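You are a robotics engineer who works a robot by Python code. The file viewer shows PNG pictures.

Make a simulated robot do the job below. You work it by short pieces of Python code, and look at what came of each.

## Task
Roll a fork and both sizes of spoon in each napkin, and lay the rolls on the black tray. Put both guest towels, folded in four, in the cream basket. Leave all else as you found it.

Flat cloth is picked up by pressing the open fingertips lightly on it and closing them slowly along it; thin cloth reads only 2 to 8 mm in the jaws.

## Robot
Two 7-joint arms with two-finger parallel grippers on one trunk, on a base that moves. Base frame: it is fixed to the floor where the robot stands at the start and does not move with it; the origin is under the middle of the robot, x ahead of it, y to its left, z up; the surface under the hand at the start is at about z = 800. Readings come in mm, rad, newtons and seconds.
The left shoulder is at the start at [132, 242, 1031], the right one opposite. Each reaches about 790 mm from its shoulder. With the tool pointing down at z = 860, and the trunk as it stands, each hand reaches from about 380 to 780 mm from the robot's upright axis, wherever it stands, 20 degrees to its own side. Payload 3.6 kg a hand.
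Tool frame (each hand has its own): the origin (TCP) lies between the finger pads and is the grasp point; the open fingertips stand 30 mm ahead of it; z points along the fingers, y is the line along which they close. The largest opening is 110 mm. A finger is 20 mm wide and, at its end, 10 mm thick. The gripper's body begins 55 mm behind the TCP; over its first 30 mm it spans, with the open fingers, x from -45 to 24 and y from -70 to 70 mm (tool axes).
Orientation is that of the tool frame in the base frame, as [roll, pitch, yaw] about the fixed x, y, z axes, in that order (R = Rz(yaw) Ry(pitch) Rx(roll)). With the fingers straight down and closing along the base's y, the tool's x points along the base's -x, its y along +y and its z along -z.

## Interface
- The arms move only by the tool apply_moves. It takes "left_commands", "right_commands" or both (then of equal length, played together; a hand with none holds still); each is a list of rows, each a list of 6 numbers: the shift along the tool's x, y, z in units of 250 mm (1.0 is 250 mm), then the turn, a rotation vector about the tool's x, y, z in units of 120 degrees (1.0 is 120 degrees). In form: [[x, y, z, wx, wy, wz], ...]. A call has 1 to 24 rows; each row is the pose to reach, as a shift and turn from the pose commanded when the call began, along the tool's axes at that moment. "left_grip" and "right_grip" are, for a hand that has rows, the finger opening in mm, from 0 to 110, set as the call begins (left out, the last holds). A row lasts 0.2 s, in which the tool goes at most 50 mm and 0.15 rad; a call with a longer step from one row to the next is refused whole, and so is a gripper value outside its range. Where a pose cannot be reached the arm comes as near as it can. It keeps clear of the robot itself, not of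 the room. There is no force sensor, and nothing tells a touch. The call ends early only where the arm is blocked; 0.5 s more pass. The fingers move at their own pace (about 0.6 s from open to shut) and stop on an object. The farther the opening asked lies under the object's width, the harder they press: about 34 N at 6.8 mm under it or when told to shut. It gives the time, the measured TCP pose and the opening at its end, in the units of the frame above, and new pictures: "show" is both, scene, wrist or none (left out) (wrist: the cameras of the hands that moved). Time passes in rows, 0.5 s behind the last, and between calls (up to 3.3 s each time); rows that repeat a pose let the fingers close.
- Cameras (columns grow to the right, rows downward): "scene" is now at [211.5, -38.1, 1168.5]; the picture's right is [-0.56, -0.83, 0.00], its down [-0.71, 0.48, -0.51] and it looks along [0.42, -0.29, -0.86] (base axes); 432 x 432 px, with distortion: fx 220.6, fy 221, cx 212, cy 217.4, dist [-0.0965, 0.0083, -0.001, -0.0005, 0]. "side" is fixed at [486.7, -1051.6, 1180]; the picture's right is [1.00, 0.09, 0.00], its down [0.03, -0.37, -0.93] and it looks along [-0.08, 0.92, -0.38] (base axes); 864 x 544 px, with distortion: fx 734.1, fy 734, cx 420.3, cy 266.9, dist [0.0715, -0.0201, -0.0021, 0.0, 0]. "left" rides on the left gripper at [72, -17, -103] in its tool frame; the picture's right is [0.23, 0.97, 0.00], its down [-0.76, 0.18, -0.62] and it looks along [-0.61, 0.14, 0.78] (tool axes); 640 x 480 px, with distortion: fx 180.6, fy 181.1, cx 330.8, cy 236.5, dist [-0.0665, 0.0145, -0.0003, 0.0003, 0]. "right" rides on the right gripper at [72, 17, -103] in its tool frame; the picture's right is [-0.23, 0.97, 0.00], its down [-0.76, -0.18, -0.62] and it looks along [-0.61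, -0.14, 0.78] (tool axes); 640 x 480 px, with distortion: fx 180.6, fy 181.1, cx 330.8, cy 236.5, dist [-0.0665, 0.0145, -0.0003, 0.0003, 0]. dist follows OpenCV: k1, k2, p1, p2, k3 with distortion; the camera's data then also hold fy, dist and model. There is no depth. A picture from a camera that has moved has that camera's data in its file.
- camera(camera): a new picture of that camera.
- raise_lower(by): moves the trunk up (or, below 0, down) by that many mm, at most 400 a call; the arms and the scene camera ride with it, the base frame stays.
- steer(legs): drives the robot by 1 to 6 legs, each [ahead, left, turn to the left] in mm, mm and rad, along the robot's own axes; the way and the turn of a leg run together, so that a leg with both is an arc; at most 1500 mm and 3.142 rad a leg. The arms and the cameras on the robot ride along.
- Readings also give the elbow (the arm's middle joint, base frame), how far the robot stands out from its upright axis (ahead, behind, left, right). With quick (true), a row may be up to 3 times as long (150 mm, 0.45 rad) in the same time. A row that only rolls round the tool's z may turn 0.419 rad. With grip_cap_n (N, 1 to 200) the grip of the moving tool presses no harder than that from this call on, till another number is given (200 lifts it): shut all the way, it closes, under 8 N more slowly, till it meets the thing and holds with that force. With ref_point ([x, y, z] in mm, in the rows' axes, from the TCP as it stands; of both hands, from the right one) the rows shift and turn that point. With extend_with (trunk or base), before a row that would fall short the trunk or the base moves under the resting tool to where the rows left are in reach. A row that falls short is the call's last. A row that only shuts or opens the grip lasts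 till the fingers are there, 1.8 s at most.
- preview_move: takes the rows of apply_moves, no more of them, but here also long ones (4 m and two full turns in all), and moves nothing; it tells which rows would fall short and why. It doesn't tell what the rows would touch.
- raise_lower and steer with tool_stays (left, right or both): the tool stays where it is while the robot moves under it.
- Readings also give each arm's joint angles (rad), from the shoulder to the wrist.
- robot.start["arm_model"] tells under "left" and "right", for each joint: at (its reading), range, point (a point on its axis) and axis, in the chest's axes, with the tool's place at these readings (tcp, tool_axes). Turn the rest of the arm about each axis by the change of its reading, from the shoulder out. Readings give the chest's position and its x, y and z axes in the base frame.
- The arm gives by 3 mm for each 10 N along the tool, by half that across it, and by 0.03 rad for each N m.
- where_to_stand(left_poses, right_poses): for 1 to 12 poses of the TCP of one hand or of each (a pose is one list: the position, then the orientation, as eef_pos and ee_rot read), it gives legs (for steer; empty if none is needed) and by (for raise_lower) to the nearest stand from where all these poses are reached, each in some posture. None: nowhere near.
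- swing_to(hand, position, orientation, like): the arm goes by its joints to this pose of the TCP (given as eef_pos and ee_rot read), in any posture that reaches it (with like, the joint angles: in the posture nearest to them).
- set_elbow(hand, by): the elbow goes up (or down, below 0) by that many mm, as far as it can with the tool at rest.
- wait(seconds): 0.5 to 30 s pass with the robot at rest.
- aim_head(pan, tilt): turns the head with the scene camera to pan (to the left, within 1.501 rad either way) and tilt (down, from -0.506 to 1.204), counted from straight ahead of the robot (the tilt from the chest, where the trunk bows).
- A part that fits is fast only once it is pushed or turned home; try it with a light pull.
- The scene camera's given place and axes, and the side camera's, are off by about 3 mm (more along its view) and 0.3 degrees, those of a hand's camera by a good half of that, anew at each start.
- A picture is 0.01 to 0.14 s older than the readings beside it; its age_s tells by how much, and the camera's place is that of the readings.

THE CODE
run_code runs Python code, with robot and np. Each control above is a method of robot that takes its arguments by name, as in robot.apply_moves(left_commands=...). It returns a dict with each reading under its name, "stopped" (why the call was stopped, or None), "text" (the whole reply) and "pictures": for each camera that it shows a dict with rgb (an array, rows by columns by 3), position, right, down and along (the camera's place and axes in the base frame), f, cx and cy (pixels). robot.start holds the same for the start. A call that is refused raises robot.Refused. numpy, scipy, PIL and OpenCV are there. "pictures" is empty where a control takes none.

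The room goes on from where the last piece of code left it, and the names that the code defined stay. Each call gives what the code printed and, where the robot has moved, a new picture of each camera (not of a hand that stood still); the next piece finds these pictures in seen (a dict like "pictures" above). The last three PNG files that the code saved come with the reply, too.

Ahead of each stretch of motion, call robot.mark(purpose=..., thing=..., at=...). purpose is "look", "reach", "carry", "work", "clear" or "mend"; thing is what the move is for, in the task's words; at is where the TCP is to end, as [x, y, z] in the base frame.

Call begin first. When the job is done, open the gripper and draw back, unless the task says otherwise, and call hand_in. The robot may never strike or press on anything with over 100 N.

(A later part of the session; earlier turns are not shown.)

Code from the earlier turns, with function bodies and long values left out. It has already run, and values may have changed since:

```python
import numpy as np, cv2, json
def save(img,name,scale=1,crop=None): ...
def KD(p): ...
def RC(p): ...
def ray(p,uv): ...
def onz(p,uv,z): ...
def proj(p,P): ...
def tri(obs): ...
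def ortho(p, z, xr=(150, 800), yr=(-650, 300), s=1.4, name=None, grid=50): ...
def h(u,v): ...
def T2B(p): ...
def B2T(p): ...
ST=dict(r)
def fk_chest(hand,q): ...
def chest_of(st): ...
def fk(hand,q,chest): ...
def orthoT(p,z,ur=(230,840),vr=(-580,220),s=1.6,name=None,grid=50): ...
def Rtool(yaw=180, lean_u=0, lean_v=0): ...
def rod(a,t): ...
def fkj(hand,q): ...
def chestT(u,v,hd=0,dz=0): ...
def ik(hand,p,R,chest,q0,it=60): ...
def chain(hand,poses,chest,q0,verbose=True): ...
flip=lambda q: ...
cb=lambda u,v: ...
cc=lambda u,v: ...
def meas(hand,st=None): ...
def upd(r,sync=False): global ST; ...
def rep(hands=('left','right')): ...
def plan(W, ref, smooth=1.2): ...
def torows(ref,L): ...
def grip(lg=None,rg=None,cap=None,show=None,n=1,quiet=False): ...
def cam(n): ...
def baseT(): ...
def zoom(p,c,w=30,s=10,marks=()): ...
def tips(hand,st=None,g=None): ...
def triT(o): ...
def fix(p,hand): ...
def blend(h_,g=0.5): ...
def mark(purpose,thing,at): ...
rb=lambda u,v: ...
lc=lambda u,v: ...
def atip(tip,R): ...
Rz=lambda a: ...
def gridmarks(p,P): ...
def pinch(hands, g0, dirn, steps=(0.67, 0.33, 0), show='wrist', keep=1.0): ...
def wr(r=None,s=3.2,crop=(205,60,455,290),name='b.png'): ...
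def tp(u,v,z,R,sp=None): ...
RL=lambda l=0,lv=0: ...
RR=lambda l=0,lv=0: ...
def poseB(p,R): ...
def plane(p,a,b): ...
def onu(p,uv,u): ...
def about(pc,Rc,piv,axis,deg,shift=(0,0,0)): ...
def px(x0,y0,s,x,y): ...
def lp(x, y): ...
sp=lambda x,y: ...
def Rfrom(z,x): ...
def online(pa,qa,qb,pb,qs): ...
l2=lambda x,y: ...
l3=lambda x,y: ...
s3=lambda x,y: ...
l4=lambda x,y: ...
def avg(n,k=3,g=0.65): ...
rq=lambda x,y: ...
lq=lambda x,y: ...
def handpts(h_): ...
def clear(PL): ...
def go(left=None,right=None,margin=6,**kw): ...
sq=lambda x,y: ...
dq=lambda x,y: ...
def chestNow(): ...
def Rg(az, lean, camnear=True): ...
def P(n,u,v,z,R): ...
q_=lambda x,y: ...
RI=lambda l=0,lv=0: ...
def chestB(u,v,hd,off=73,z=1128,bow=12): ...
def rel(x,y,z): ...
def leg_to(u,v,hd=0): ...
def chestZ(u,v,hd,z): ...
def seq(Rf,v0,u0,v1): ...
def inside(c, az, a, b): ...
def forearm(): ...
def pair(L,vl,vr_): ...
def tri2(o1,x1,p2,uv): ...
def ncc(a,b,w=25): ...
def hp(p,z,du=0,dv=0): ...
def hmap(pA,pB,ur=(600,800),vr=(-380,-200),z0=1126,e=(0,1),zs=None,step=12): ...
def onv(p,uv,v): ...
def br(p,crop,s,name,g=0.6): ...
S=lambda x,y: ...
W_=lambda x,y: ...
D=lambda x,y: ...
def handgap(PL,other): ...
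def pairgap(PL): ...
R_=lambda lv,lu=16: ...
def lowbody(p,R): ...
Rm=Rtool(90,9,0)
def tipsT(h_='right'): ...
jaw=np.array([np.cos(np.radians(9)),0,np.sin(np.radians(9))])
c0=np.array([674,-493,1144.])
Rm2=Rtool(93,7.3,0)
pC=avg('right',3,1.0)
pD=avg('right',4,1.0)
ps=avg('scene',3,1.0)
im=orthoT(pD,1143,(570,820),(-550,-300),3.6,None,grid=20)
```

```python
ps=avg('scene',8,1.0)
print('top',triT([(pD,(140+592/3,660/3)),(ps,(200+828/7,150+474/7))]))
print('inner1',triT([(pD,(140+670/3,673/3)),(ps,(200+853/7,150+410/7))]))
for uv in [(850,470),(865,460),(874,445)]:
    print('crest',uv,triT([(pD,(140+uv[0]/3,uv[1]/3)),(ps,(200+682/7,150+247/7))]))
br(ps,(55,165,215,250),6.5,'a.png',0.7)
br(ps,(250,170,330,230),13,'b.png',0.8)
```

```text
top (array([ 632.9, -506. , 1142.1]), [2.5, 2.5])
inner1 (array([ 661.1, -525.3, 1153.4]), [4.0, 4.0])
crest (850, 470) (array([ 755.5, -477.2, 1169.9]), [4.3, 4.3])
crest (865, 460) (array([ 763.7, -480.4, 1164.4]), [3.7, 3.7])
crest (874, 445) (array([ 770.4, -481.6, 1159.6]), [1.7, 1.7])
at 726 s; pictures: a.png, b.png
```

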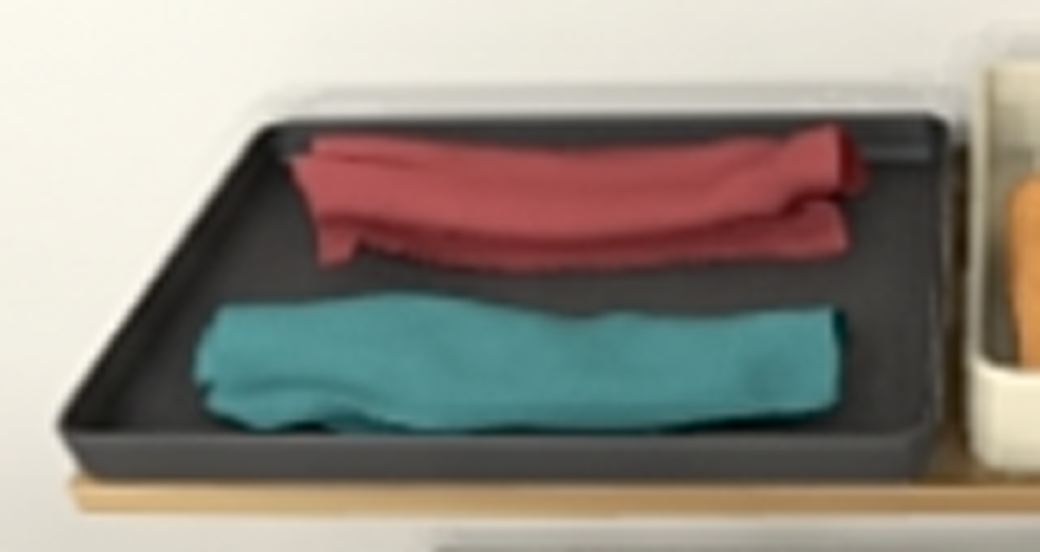

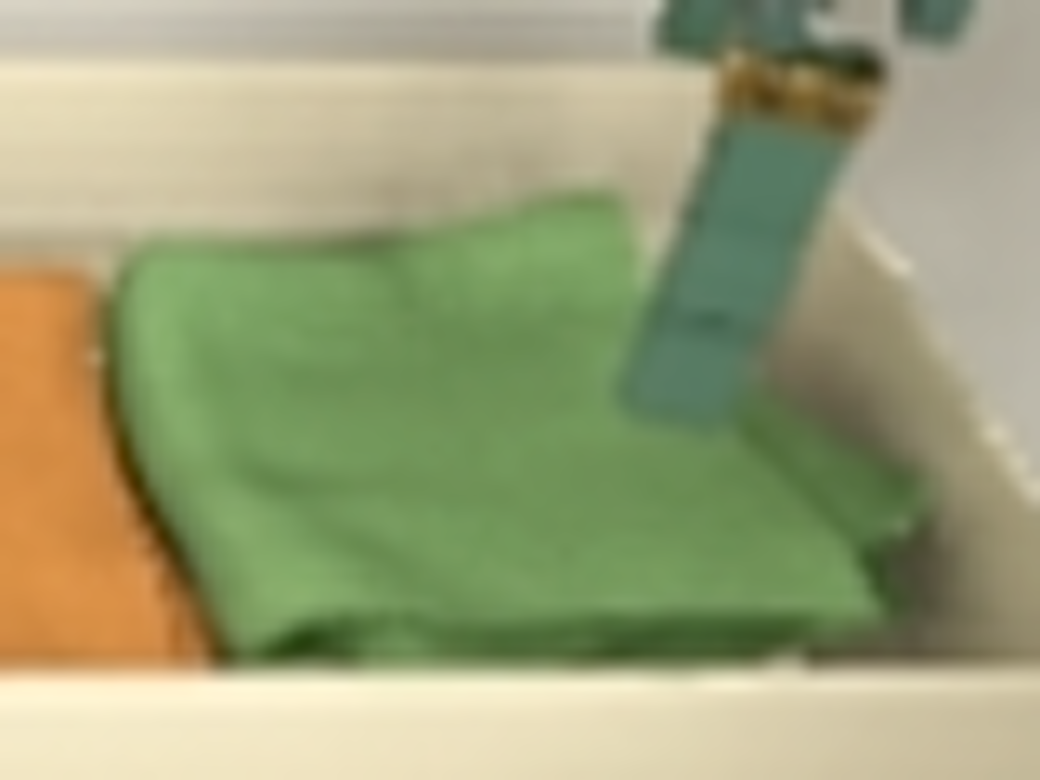

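```python
mark('clear','green guest towel',(458,-450,1265))
r=go(right=[tp(570,-450,1245,Rtool(62,8,0),36),tp(465,-450,1238,Rtool(55,10,0),36)])
forearm()
ps=avg('scene',6,1.0);save(ps,'a.png',2.4)
br(ps,(55,160,350,255),4,'b.png',0.8)
pE=avg('right',3,1.0);save(pE,'c.png',1.8)
print(ST['left_grip_width'],ST['right_grip_width'])
```

```text
right T [ 459.9 -448.7 1267.2] d [ 0.1  1.3 -0.3] da 0.2 grip 109.0 q [ 1.94  1.03 -1.71  2.16 -2.09  1.85 -0.42] elb [ 275. -694. 1435.]
left forearm-shelf 84.1 wrist [ 442.   32. 1123.]
right forearm-shelf 317.9 wrist [ 426. -448. 1454.]
40.4 109.0
at 728 s; pictures: scene, right, side, a.png, b.png, c.png
```

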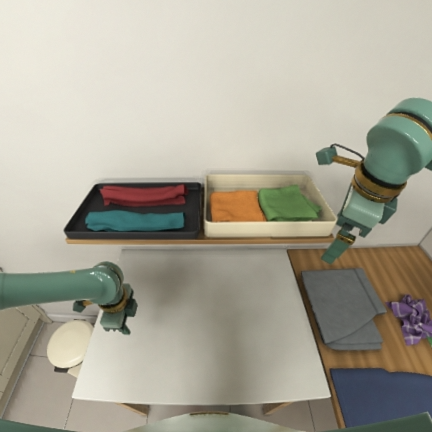

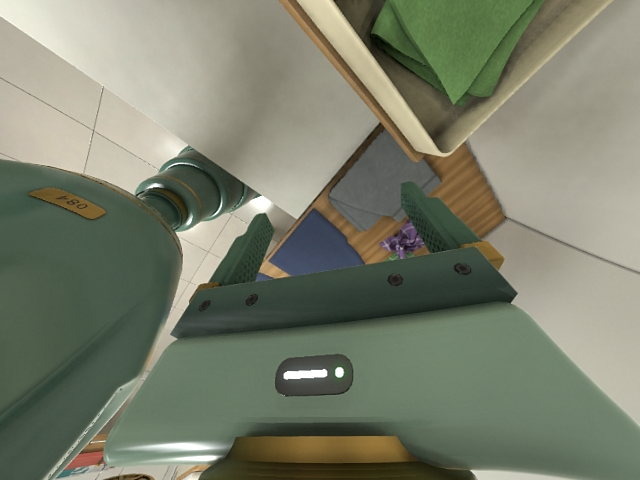

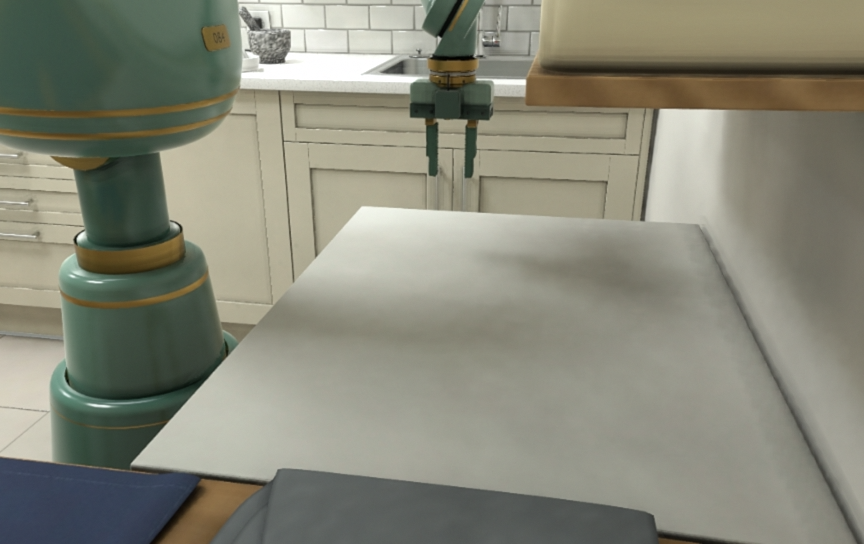

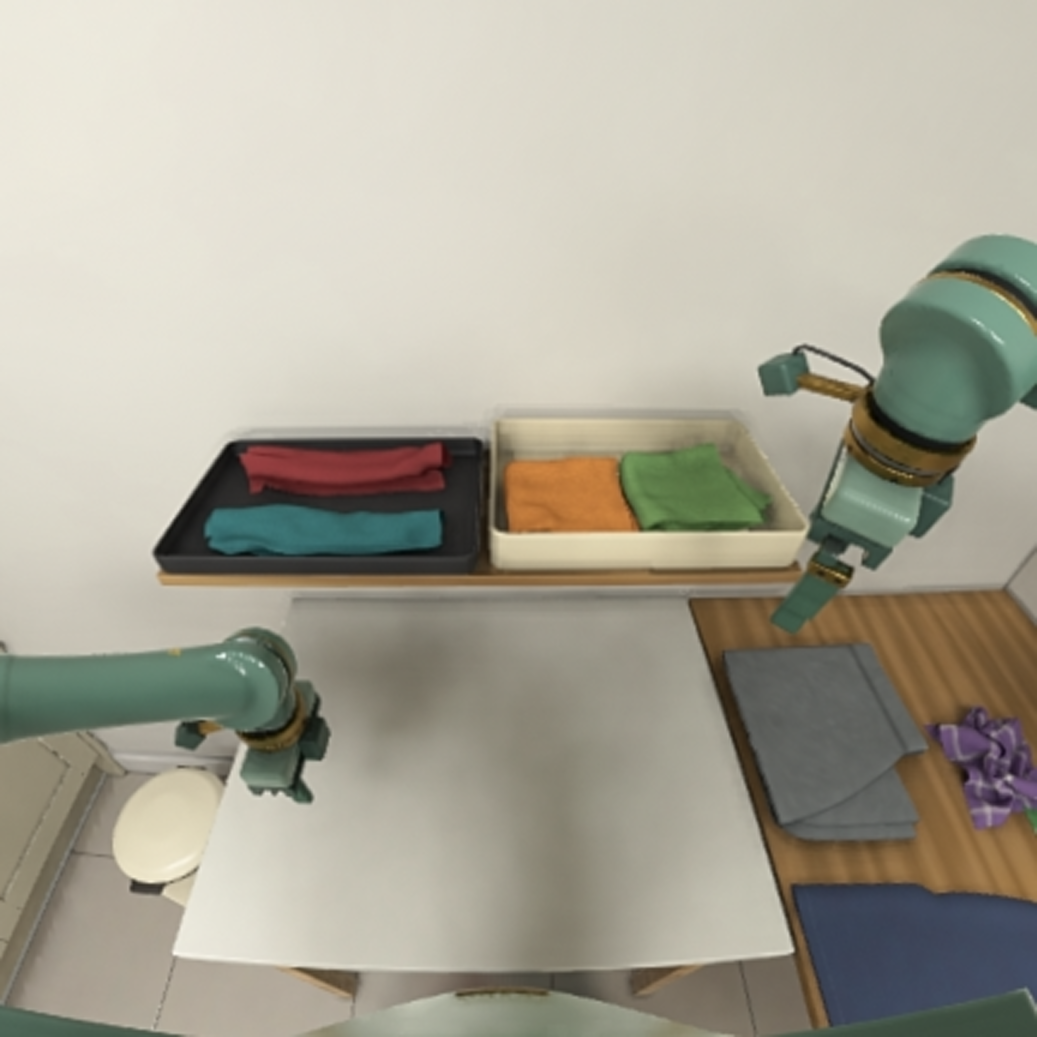

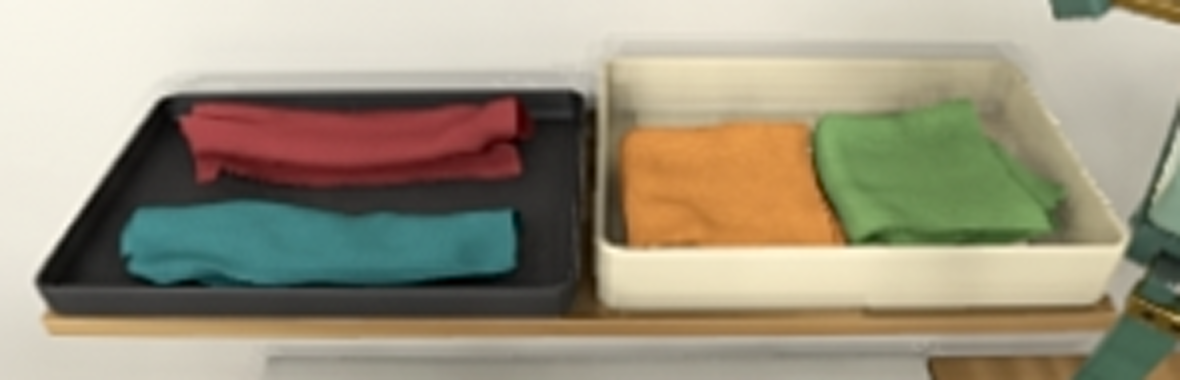

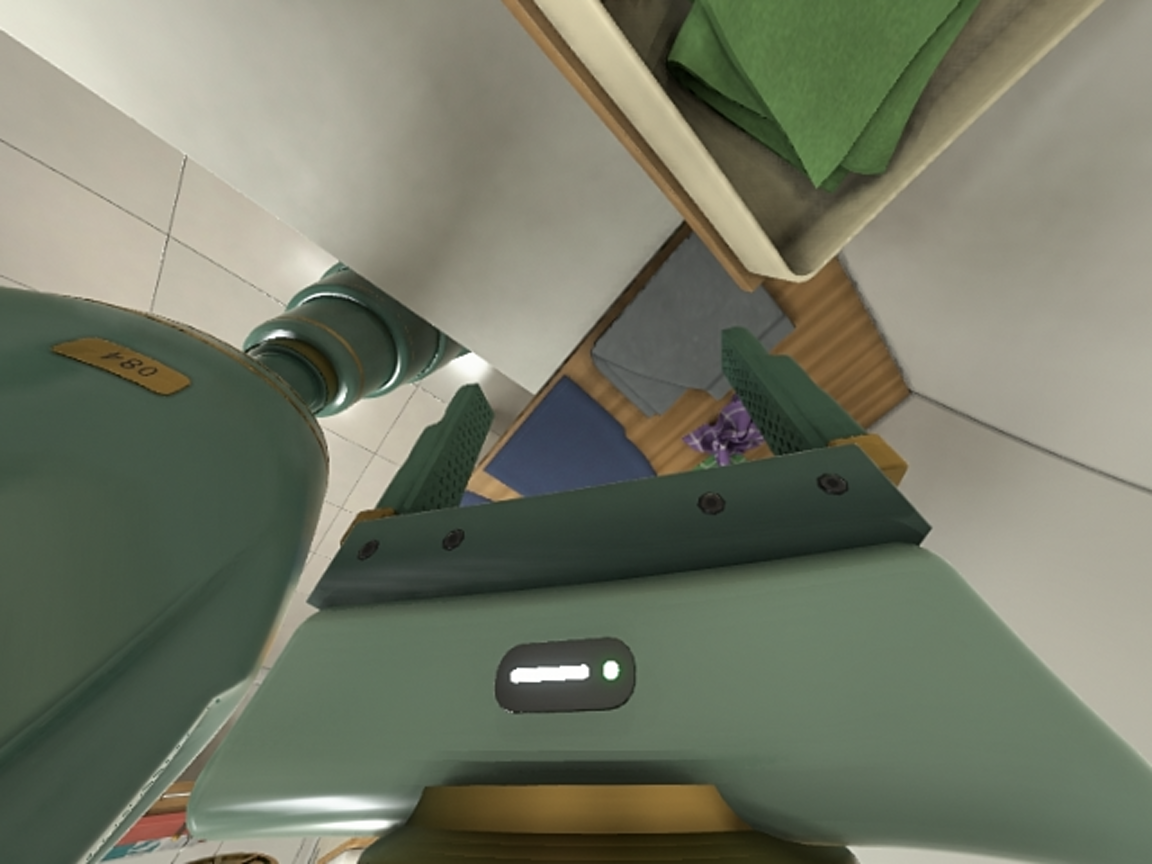

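```python
pE=avg('right',6,1.0);br(pE,(355,0,555,125),5.5,'c.png',0.5)
```

```text
at 728 s; pictures: c.png
```

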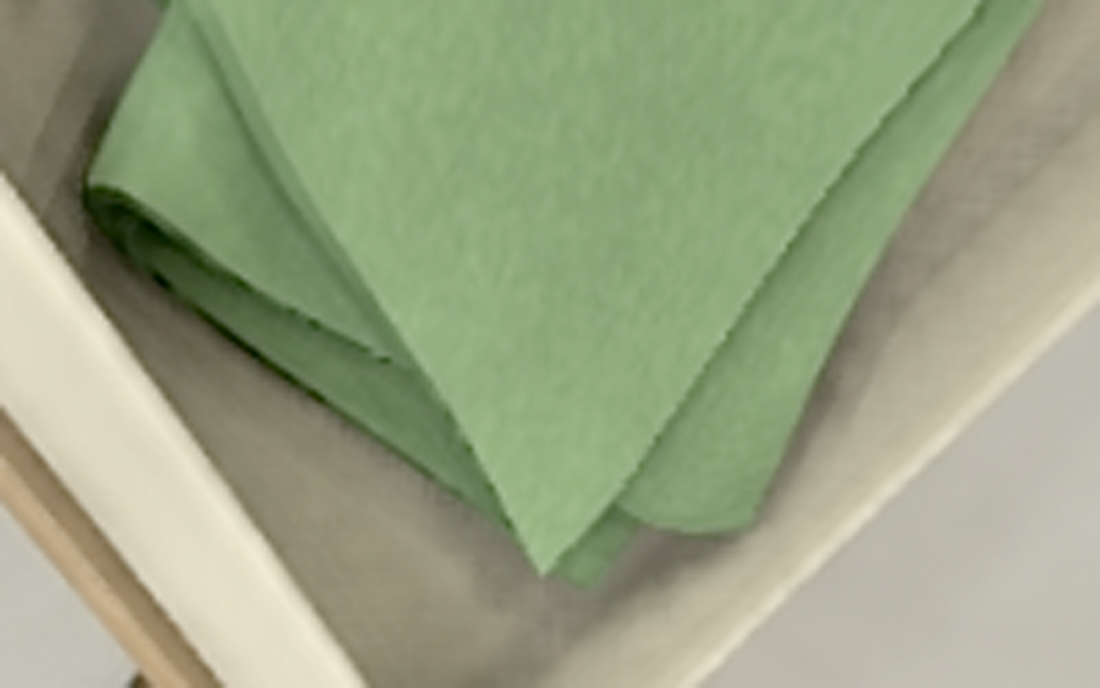

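Request:
hand_in()

```text
Handed in.
```

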